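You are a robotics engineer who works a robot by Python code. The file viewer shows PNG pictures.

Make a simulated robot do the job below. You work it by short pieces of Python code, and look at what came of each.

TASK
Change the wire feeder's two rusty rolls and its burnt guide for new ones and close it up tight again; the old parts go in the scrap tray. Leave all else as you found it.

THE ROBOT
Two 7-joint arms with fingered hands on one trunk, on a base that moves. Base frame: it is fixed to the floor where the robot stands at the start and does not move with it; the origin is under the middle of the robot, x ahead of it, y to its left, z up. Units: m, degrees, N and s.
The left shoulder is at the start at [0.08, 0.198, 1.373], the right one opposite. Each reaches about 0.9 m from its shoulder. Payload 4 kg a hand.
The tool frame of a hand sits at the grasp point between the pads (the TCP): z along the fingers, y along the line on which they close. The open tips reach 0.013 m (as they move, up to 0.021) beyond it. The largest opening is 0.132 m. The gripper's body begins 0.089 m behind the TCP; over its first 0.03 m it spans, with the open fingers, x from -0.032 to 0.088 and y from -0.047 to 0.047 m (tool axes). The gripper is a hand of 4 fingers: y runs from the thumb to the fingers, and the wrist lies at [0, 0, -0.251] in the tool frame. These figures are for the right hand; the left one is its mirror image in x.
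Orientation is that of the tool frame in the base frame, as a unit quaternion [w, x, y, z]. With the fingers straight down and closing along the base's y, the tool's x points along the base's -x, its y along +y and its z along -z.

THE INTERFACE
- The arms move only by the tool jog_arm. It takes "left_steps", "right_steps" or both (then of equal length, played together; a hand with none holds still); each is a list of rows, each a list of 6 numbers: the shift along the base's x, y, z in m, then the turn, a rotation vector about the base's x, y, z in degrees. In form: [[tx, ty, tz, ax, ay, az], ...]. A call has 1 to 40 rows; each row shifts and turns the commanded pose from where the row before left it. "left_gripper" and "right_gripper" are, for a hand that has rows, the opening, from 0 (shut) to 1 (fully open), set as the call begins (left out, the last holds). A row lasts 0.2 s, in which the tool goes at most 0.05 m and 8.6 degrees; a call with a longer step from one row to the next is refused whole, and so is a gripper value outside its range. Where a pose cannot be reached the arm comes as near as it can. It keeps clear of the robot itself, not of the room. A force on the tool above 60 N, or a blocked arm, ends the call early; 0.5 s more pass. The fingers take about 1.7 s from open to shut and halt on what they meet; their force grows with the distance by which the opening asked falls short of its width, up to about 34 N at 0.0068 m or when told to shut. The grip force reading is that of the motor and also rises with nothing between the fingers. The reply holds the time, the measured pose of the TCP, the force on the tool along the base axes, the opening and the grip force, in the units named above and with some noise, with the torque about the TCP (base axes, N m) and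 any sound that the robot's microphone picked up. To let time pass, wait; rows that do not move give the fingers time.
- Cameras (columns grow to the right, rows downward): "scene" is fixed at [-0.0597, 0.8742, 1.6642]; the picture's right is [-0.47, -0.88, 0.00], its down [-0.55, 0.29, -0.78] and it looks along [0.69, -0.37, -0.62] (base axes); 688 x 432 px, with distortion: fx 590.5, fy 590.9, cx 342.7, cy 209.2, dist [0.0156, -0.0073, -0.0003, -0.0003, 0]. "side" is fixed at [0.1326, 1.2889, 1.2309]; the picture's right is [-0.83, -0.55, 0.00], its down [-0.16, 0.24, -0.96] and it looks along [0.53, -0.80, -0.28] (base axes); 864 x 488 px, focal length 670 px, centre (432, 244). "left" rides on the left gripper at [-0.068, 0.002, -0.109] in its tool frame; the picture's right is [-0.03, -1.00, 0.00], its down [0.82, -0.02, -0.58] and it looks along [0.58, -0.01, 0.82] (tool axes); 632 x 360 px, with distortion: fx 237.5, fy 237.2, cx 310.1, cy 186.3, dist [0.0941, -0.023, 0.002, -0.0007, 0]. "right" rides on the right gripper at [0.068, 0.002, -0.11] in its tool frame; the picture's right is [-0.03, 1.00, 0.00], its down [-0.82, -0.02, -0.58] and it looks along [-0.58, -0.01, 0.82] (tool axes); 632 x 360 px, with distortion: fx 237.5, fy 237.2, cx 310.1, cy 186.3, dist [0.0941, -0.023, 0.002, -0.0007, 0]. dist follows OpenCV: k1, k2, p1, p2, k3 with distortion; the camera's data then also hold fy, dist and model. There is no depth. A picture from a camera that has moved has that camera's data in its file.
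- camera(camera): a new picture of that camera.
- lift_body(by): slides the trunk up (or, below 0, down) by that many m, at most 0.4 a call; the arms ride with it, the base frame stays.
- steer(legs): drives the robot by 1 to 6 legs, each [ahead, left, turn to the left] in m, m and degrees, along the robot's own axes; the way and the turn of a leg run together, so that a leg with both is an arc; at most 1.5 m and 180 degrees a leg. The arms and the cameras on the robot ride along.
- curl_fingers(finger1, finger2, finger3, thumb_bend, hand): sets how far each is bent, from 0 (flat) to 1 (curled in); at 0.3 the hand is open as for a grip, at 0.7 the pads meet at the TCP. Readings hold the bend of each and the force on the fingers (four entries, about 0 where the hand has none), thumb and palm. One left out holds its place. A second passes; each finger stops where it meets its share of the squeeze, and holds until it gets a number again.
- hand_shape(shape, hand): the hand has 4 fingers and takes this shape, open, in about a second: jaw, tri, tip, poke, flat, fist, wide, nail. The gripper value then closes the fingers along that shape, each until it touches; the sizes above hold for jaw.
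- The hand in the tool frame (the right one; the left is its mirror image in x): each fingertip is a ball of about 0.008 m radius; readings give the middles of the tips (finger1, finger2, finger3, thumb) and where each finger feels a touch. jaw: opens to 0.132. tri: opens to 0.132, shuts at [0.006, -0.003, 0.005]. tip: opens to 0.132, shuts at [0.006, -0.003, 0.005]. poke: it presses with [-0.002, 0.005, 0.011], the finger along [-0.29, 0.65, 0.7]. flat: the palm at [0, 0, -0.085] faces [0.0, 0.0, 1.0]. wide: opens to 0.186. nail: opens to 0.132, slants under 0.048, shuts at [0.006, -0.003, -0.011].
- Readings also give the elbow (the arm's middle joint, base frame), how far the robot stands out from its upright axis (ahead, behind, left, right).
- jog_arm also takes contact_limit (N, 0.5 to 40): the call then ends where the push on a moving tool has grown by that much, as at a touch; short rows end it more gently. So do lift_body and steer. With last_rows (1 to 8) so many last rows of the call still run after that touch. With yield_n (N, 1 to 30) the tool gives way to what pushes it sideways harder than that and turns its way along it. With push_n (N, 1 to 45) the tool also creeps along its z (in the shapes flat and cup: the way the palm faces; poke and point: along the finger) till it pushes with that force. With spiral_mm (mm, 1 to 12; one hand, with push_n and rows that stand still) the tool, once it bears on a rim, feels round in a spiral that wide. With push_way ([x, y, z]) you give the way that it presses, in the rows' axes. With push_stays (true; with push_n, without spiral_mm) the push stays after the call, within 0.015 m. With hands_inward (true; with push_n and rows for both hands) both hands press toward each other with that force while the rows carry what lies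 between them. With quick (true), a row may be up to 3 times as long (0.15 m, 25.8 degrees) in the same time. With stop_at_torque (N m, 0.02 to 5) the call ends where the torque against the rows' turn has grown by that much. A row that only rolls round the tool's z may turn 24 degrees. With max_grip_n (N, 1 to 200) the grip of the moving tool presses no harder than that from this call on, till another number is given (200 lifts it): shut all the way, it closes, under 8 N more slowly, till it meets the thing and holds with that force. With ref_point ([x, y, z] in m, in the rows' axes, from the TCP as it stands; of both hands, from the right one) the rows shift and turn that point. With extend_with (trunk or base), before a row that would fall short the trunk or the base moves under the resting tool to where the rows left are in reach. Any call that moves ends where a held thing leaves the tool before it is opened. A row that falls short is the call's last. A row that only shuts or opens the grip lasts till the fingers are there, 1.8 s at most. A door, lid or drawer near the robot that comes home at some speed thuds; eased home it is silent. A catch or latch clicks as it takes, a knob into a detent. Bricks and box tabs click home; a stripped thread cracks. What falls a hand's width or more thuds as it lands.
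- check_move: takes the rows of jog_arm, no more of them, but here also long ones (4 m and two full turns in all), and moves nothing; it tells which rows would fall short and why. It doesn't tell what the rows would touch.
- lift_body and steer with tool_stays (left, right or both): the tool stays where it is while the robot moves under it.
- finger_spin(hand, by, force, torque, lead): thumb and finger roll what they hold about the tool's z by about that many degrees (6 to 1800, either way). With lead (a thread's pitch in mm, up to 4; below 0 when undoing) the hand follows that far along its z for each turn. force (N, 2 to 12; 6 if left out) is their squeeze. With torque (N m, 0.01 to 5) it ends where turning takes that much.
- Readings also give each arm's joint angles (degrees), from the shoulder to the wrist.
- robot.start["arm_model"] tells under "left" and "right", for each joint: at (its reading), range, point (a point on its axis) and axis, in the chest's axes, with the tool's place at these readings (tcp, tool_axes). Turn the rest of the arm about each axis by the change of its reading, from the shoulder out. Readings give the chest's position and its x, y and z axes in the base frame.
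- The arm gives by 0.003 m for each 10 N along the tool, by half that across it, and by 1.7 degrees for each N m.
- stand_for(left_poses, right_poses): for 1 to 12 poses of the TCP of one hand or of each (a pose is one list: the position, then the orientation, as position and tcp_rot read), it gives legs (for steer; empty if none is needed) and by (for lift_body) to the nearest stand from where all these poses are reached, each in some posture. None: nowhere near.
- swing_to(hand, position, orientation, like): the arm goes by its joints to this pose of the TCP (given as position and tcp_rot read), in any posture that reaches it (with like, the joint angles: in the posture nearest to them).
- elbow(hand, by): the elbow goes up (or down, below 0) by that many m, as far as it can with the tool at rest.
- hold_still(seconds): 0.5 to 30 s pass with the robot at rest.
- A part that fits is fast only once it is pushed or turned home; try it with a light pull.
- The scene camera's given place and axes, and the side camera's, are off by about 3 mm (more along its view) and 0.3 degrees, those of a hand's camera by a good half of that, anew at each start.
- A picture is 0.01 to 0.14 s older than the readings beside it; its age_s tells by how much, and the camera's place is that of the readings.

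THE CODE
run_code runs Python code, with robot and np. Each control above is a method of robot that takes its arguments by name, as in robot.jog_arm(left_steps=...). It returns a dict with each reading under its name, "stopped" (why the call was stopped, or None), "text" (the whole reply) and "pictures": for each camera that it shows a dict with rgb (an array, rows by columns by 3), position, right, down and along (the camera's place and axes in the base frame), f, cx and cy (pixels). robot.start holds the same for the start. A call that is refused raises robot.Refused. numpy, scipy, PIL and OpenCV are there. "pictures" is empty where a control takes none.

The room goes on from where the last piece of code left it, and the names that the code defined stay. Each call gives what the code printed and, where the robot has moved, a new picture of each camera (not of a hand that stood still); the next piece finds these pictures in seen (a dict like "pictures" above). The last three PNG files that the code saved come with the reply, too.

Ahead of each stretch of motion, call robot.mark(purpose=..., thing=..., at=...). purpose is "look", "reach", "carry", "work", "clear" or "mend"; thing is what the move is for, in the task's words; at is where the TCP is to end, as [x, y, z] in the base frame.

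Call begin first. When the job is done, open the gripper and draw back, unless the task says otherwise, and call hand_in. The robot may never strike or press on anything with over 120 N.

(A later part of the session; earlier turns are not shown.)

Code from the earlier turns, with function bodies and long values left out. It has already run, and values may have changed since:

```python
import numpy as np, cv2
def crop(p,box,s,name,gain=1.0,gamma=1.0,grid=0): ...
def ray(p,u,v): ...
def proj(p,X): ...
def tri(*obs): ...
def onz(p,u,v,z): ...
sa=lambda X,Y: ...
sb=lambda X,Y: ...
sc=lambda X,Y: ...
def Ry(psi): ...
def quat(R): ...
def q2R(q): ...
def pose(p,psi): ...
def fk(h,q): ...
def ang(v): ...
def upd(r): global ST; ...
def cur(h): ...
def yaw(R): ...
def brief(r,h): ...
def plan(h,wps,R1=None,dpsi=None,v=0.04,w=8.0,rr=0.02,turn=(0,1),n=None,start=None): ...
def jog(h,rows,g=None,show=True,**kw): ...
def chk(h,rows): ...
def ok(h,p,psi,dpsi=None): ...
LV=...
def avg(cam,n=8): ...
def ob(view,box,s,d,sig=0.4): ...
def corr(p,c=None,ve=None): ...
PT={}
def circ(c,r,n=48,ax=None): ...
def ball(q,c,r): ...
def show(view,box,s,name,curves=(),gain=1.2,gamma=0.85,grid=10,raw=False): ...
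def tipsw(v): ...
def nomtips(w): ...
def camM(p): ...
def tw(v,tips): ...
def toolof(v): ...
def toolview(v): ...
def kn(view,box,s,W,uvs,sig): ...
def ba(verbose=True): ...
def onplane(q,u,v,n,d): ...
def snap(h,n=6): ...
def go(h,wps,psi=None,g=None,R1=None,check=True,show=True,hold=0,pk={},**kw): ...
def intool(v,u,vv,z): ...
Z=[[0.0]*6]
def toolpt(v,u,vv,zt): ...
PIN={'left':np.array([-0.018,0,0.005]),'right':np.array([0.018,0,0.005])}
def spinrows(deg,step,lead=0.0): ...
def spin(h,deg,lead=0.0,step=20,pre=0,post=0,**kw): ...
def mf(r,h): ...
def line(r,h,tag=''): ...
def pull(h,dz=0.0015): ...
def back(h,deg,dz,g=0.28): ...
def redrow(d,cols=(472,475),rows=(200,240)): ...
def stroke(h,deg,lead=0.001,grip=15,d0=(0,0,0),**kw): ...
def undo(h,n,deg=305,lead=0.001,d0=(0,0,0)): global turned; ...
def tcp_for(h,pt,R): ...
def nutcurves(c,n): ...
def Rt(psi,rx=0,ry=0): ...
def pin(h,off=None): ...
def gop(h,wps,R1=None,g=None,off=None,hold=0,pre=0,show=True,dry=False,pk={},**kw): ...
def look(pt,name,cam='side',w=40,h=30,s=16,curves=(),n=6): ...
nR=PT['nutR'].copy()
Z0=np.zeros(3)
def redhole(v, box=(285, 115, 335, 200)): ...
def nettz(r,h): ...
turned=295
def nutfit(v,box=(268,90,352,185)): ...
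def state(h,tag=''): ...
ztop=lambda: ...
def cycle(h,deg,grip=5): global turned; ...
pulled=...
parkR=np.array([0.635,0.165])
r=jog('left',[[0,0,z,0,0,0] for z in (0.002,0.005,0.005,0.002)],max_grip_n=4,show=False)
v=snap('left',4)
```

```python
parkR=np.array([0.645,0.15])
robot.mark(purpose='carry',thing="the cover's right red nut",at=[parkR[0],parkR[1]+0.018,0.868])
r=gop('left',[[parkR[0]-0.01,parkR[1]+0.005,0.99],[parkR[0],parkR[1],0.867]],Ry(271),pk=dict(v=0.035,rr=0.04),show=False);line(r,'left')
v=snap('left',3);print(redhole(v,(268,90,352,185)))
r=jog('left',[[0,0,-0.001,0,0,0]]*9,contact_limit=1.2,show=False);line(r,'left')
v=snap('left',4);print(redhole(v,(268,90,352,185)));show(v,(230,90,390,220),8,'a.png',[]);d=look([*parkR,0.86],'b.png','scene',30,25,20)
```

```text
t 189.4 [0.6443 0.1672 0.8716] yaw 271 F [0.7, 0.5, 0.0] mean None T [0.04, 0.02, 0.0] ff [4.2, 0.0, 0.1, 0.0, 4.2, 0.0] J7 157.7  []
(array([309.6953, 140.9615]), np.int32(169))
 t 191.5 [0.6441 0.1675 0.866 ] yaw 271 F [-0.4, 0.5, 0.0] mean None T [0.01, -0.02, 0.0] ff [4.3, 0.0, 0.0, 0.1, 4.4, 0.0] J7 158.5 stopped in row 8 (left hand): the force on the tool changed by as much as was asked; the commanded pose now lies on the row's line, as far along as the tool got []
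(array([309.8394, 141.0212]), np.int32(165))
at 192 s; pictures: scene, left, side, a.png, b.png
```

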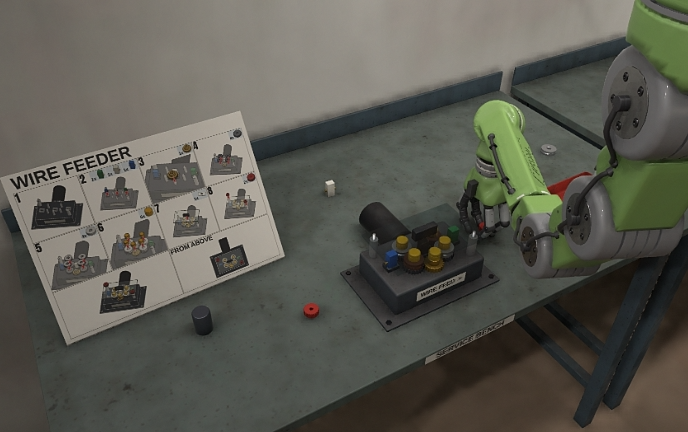

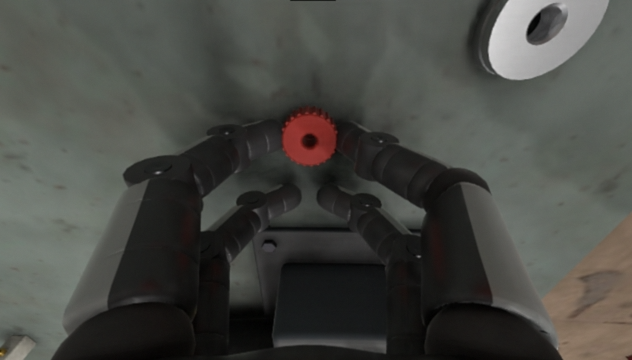

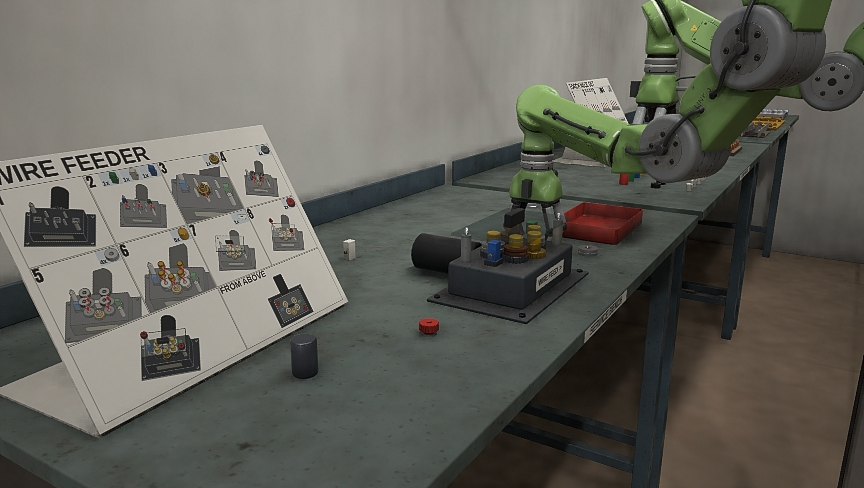

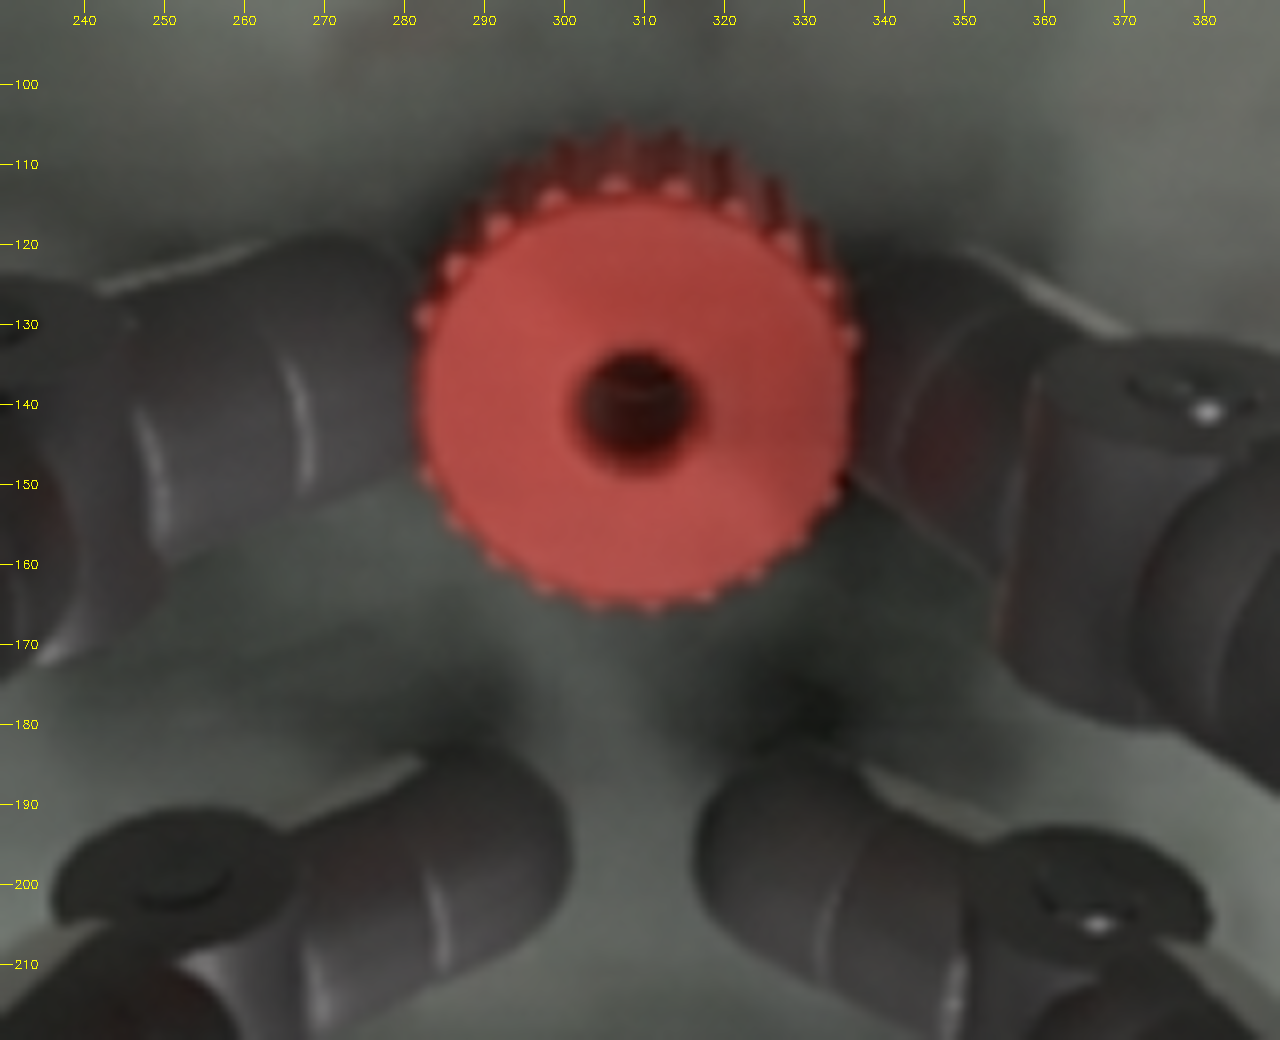

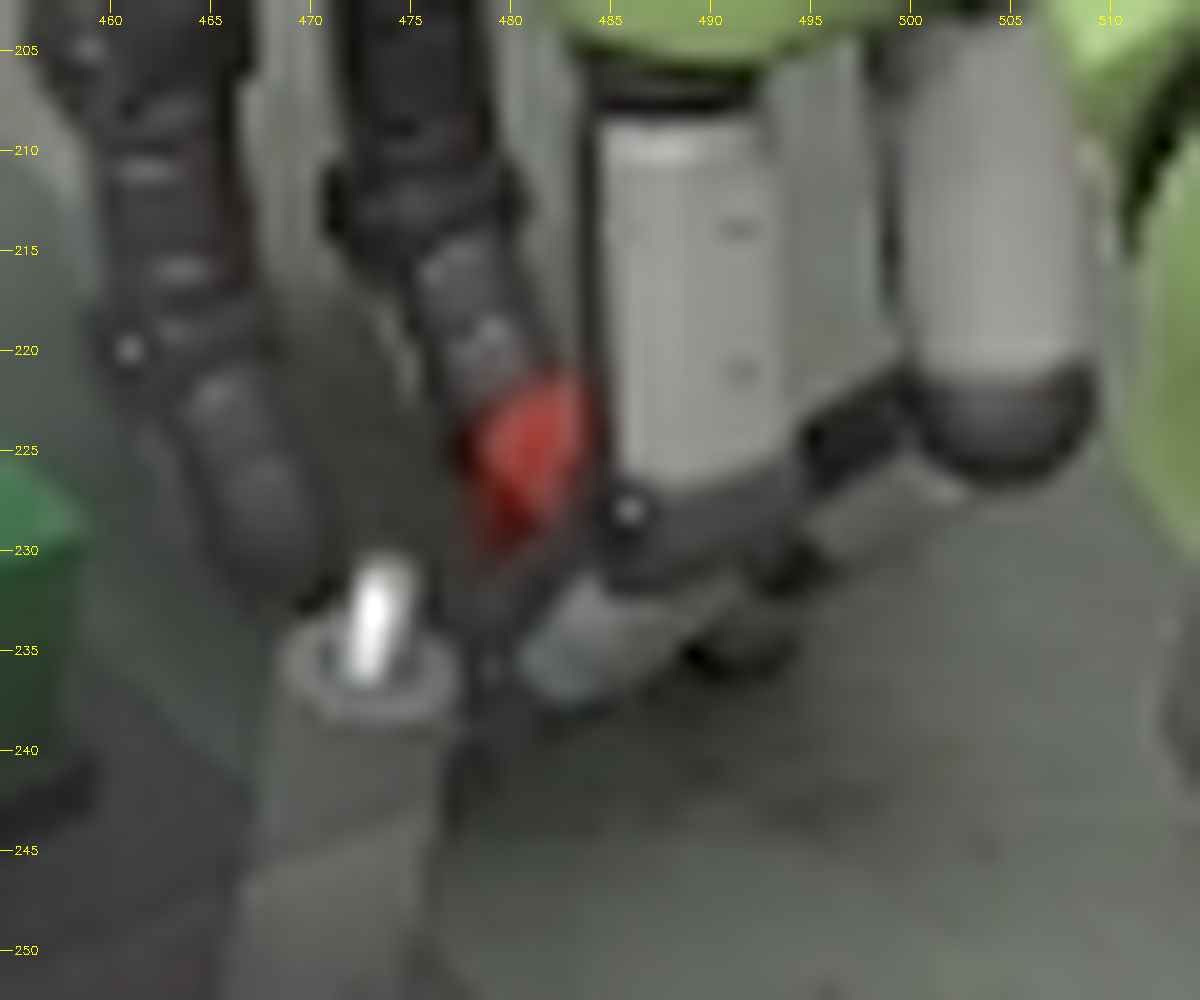

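```python
nutR_park=pin('left');print(nutR_park)
hc=np.mean([PT[k] for k in('hLF','hRF','hLB','hRB')],0);FY=1.3
robot.mark(purpose='clear',thing="the cover's right red nut",at=[0.644,0.168,0.9])
r=jog('left',Z*2+[[0,0,0.003,0,0,0]],g=0.29,show=False)
robot.mark(purpose='reach',thing="the clear cover",at=[hc[0],hc[1],0.974])
p,_=cur('left')
r=gop('left',[[p[0],p[1],1.005],[hc[0],hc[1],1.005]],Ry(270+FY),off=Z0,pk=dict(v=0.04,rr=0.04))
v=snap('left');LV.append(v)
def boxtop(c,a,b,yw):
    c_,s_=np.cos(np.radians(yw)),np.sin(np.radians(yw));return np.array([[c[0]+c_*x*a-s_*y*b,c[1]+s_*x*a+c_*y*b,c[2]] for x,y in((1,1),(1,-1),(-1,-1),(-1,1),(1,1))])
show(v,(200,20,440,260),5.5,'a.png',[boxtop(hc,0.006,0.024,FY)]+[circ(PT[k],0.011) for k in PT if k.startswith('cap')])
```

```text
[0.6444 0.1495 0.861 ]
left t 196.1 p [0.5962 0.3517 1.0057] yaw 271.4 z [-0.004  0.001 -1.   ] F [0.6, -0.1, 0.7] T [-0.03, 0.03, 0.01] w 0.0376 gf 0.2 stop None
   ff [0.0, 0.1, 0.0, 0.0, 0.0, 0.0] tips [[-0.0186, 0.0272, 0.0048], [0.0181, 0.0263, 0.0057], [0.0184, -0.0268, 0.0058], [-0.018, -0.0274, 0.006]] J [2.2, -25.2, 67.9, 75.2, 105.9, 163.7, 105.2]
   > left joints allow a turn about the tool's z of: [290.0, -60.0]
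at 196 s; pictures: scene, left, side, a.png
```

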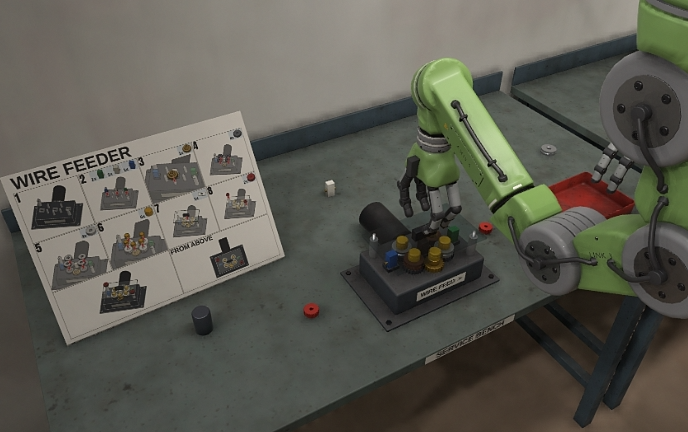

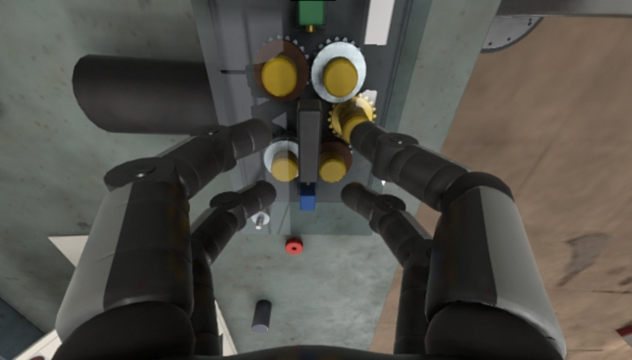

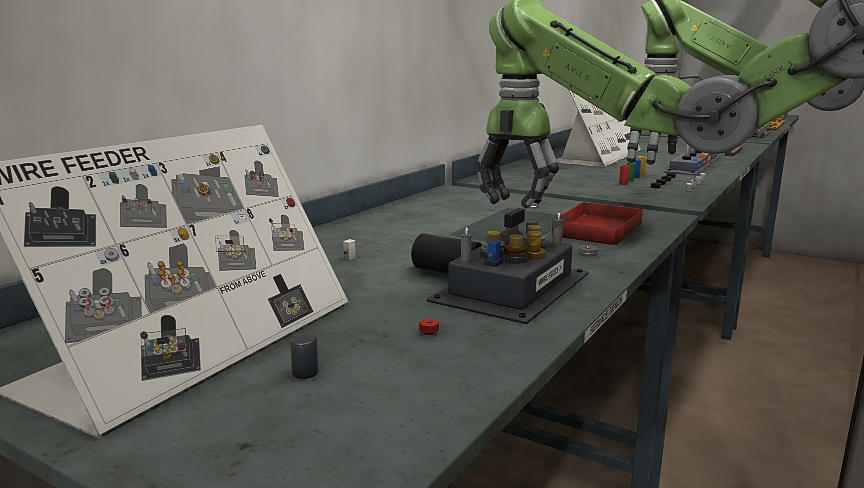

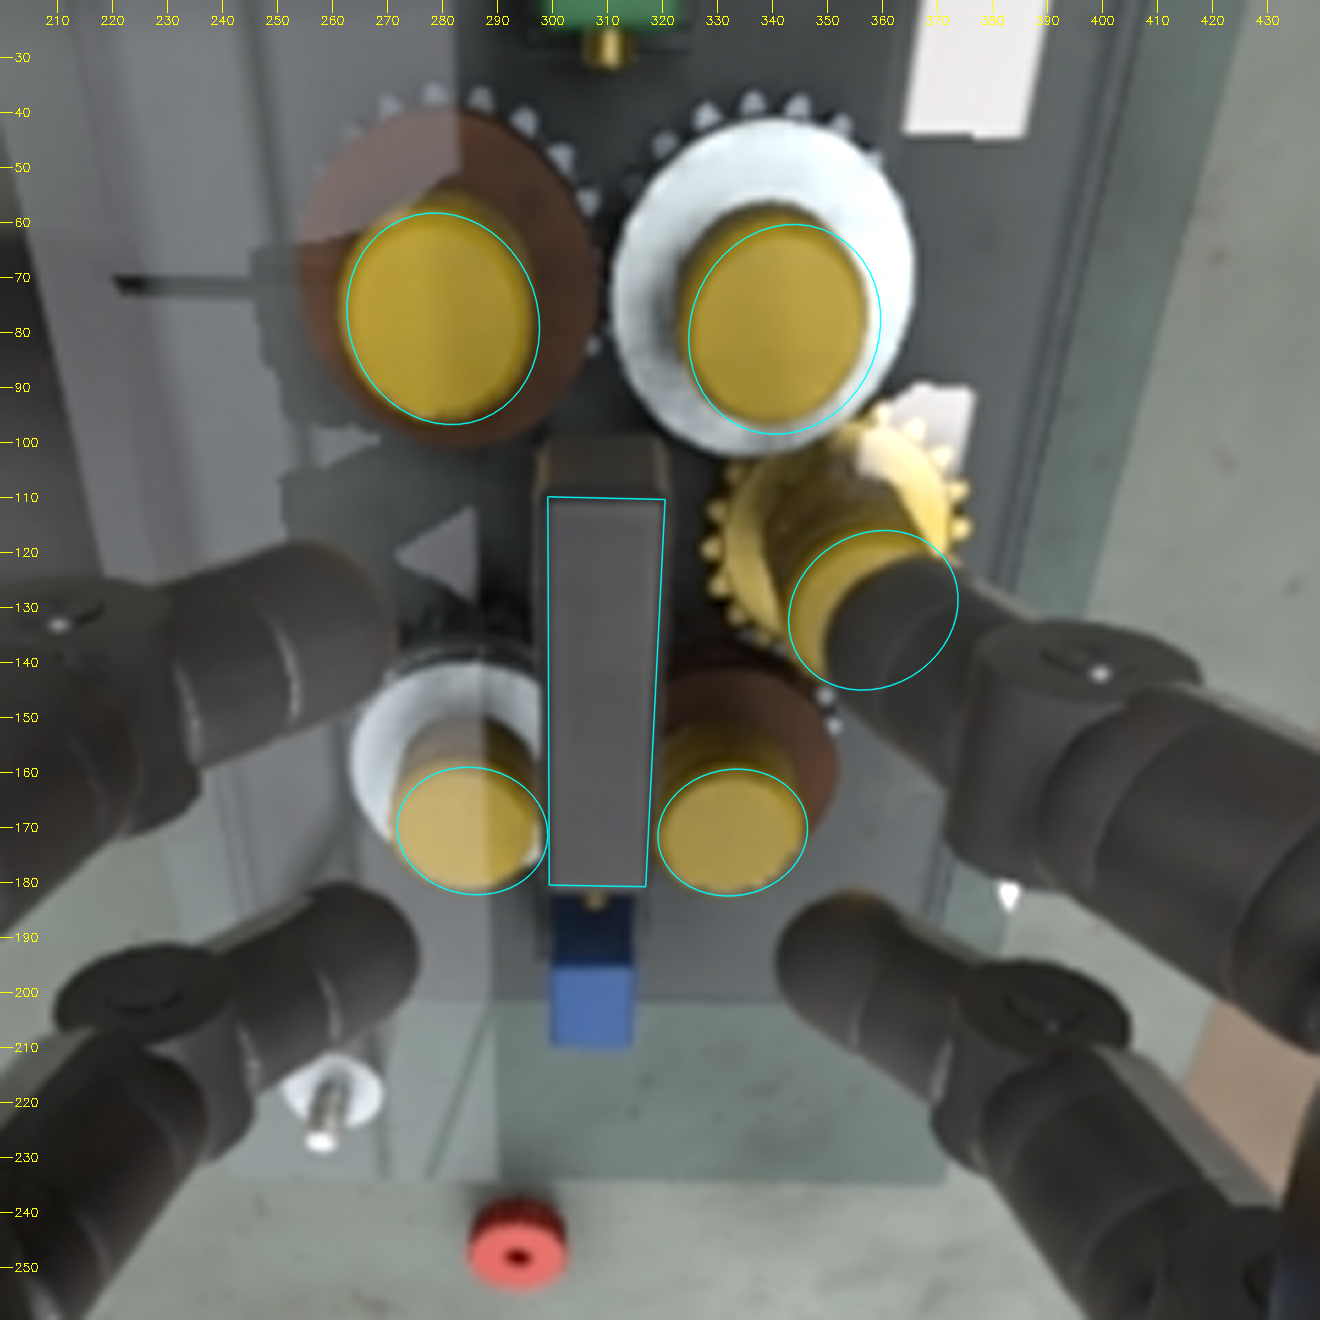

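```python
X,xt=intool(v,200+601/5.5,20+692/5.5,hc[2]);
X=(onz(corr(v),200+604/5.5,20+497/5.5,hc[2])+onz(corr(v),200+597/5.5,20+886/5.5,hc[2]))/2
p,R=toolof(v);d=X-p+[0,0,-0.0045];print(X,d)
r=go('left',[cur('left')[0]+d],psi=270+FY,pk=dict(v=0.012),g=0.2,show=False)
r=jog('left',Z*5,g=0.0,max_grip_n=10)
VC0=snap('left',8);COV_TCP=(cur('left'),toolof(VC0));print(COV_TCP[0][0],COV_TCP[1][0])
show(VC0,(130,0,500,290),3.6,'a.png',[boxtop(hc,0.006,0.024,FY)]+[circ(PT[k],0.011) for k in PT if k.startswith('cap')])
SC0=avg('scene',6);DC0=avg('side',6)
```

```text
[0.5956 0.3508 0.9784] [ 0.0005  0.0001 -0.0318]
left t 199.8 p [0.5965 0.3518 0.9736] yaw 271.4 z [-0.006  0.003 -1.   ] F [-1.1, 0.9, 0.8] T [0.04, 0.02, -0.02] w 0.0097 gf 10.1 stop None
   ff [8.4, 8.8, 9.2, 0.0, 9.8, 0.0] tips [[-0.0177, 0.0121, 0.0049], [0.0181, 0.0128, 0.0045], [0.0175, -0.0125, 0.0048], [-0.0174, -0.0104, 0.0047]] J [2.0, -21.9, 57.9, 79.2, 113.8, 155.0, 113.3]
   > left_mean force: [-0.45, -0.01, 0.13]
   > left_touch: [[-0.0186, 0.0084, 0.0048], [0.0181, 0.0081, 0.005], [0.0177, -0.0064, 0.0052], [-0.0177, -0.0058, 0.0056]]
   > right_mean force: [0.02, -0.05, -0.08]
   > left joints allow a turn about the tool's z of: [300.0, -60.0]
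[0.5965 0.3518 0.9736] [0.5954 0.3506 0.9743]
at 200 s; pictures: scene, left, side, a.png
```

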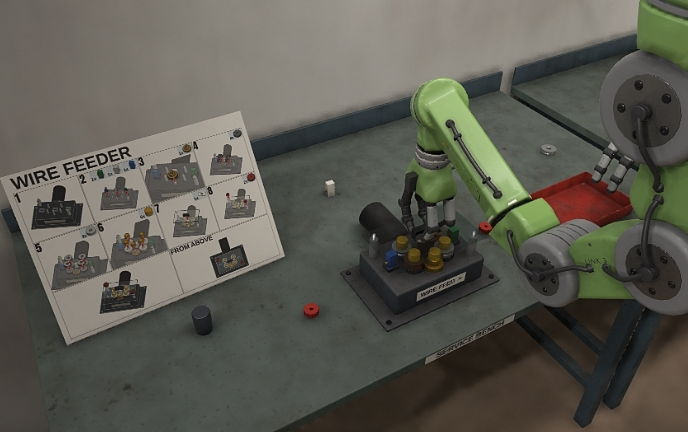

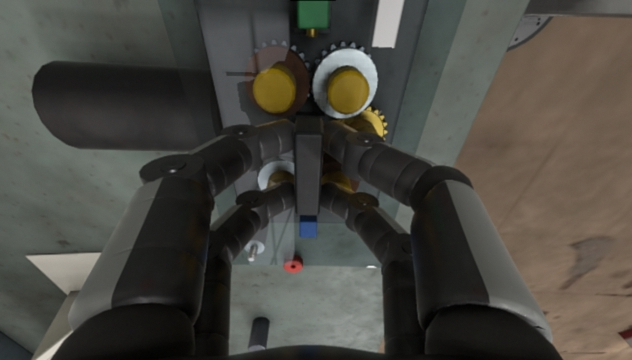

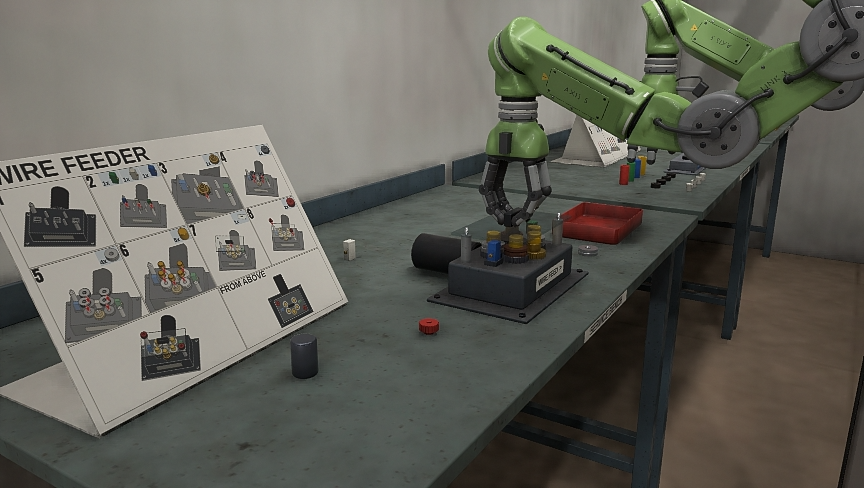

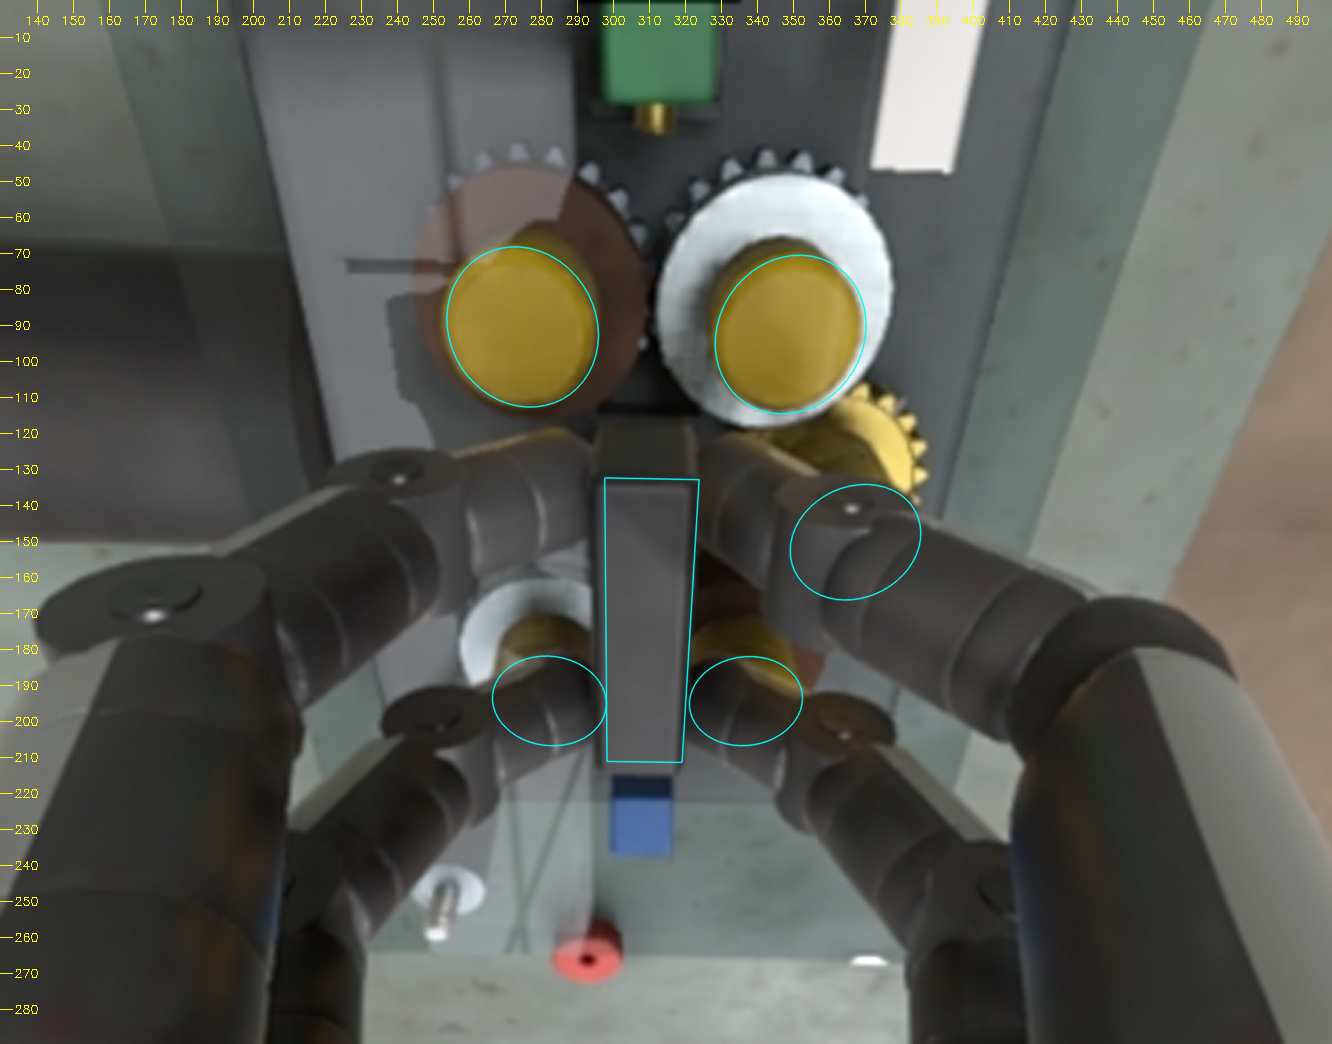

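```python
robot.mark(purpose='carry',thing="the clear cover",at=[0.515,0.67,0.87])
p,_=cur('left')
r=jog('left',[[0,0,z,0,0,0] for z in (0.001,0.003,0.005,0.006,0.006,0.004)],show=False,contact_limit=6);line(r,'left')
v=snap('left',4);show(v,(130,0,500,290),3.6,'a.png',[])
d=look(hc,'b.png',w=80,h=45,s=8)
```

```text
t 201.6 [0.5966 0.3517 0.9991] yaw 271 F [-0.3, 0.1, -0.8] mean None T [0.02, 0.02, 0.01] ff [9.0, 9.1, 8.7, 0.0, 9.1, 0.1] J7 108.5  []
at 202 s; pictures: scene, left, side, a.png, b.png
```

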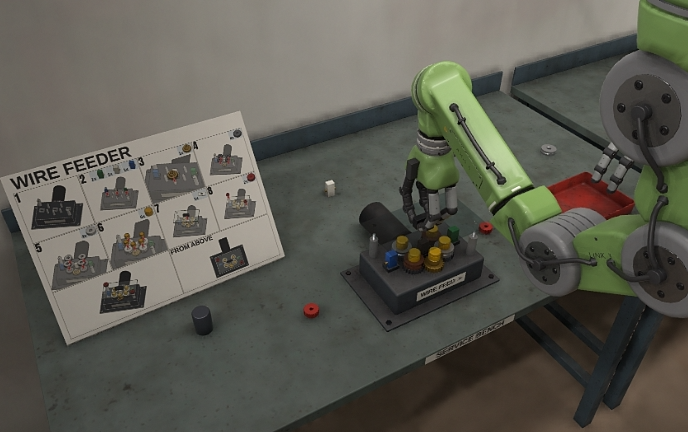

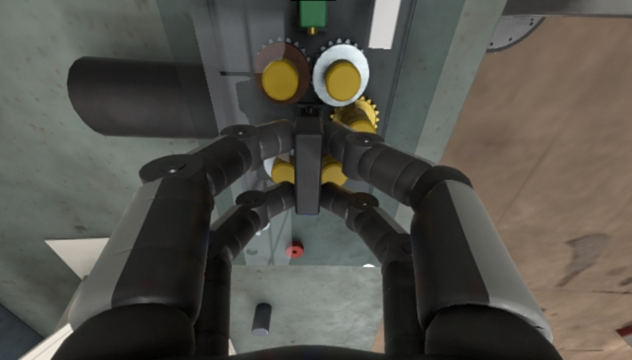

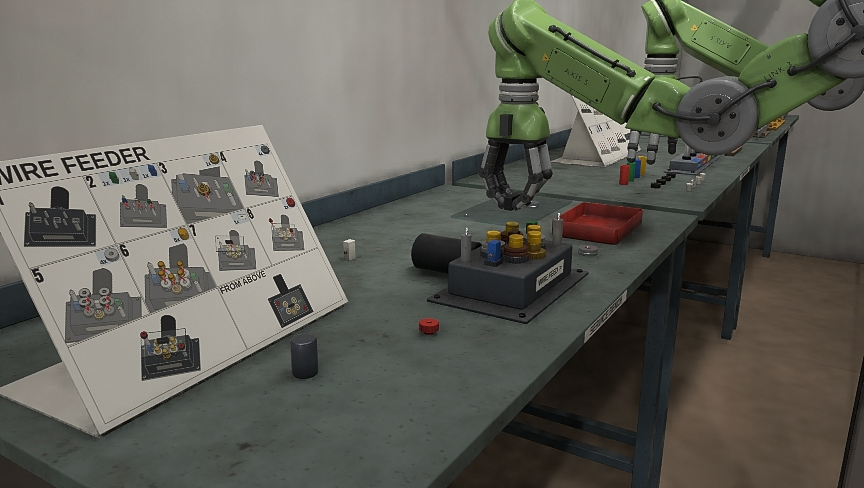

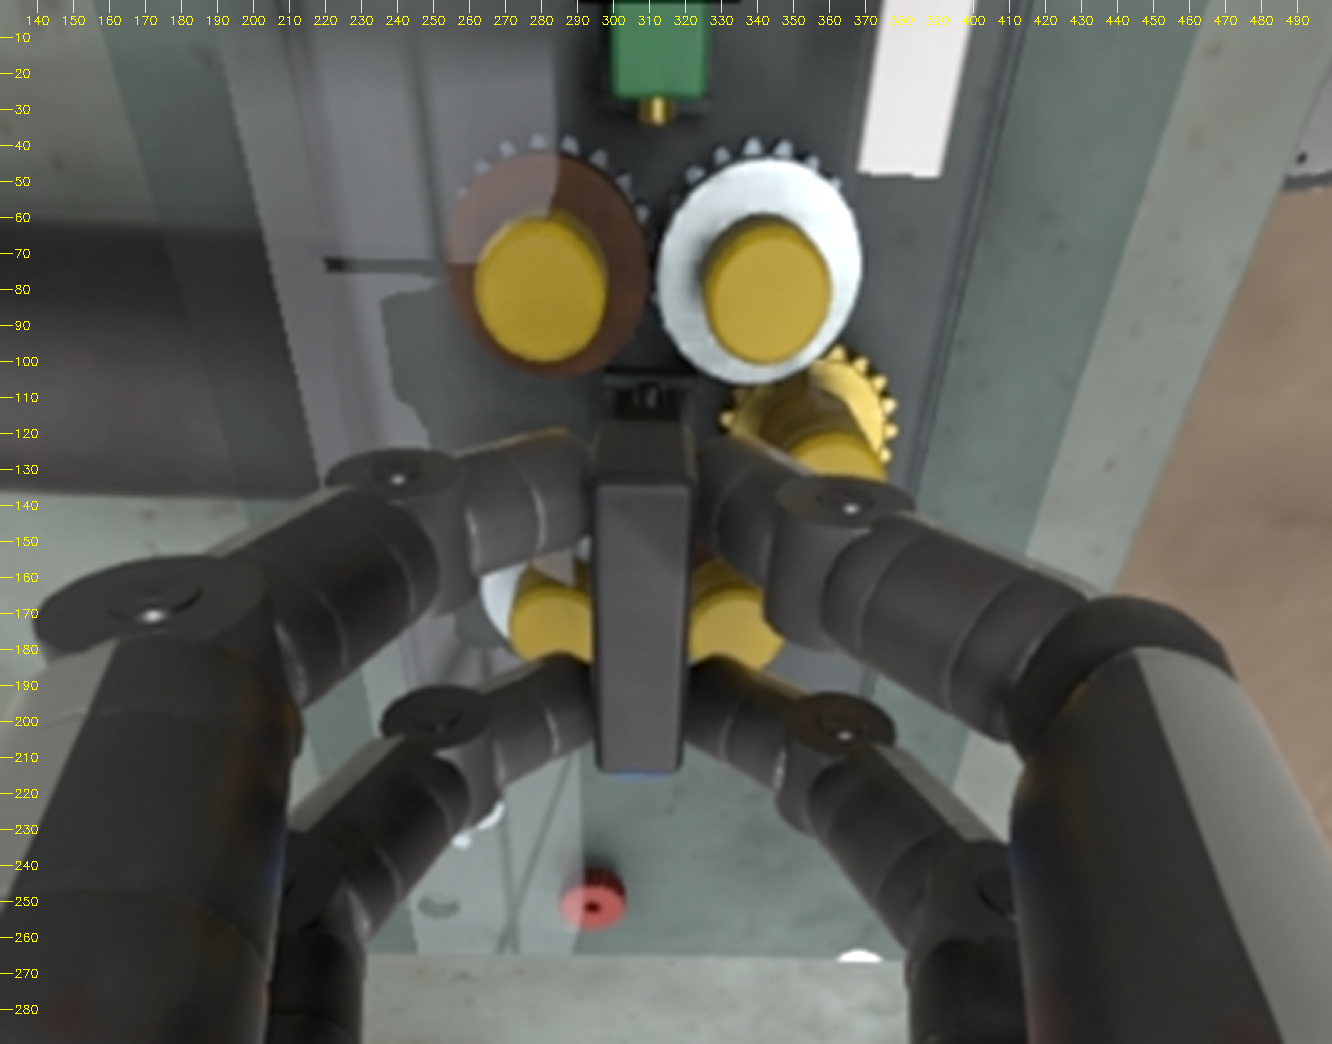

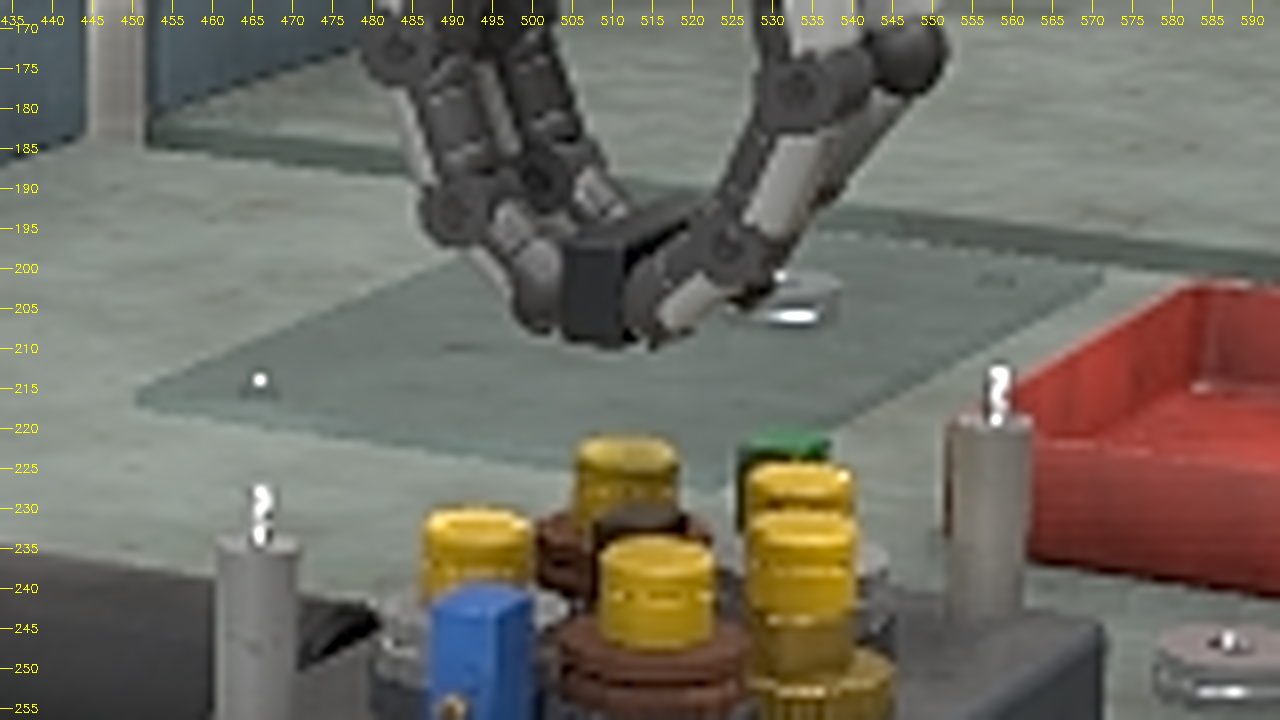

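```python
VC1=snap('left',8);DC1=avg('side',8);SC1=avg('scene',8)
r=go('left',[[0.60,0.56,0.999],[0.515,0.67,0.93],[0.515,0.67,0.875]],psi=270+FY,pk=dict(v=0.04,rr=0.04),show=False);line(r,'left')
r=jog('left',[[0,0,-0.0012,0,0,0]]*9,contact_limit=2.0,show=False);line(r,'left')
VC2=snap('left',8);COV_PARK=(cur('left'),toolof(VC2));show(VC2,(130,0,500,290),3.6,'a.png',[])
S4=avg('scene',12);D4=avg('side',12)
crop(S4,(365,205,490,290),11,'b.png',1.3,0.8,10);crop(D4,(450,200,580,275),11,'c.png',1.3,0.8,10)
```

```text
t 204.6 [0.5129 0.6676 0.8739] yaw 271 F [-0.1, 0.2, -1.4] mean None T [-0.02, -0.02, 0.01] ff [8.9, 8.7, 8.7, 0.1, 9.0, 0.1] J7 88.3  []
 t 206.5 [0.5146 0.6697 0.8698] yaw 271 F [0.7, -0.3, 0.0] mean None T [-0.01, 0.01, 0.0] ff [9.1, 9.3, 8.6, 0.1, 9.3, 0.0] J7 89.0 stopped in row 7 (left hand): the force on the tool changed by as much as was asked; the commanded pose now lies on the row's line, as far along as the tool got []
at 206 s; pictures: scene, left, side, a.png, b.png, c.png
```

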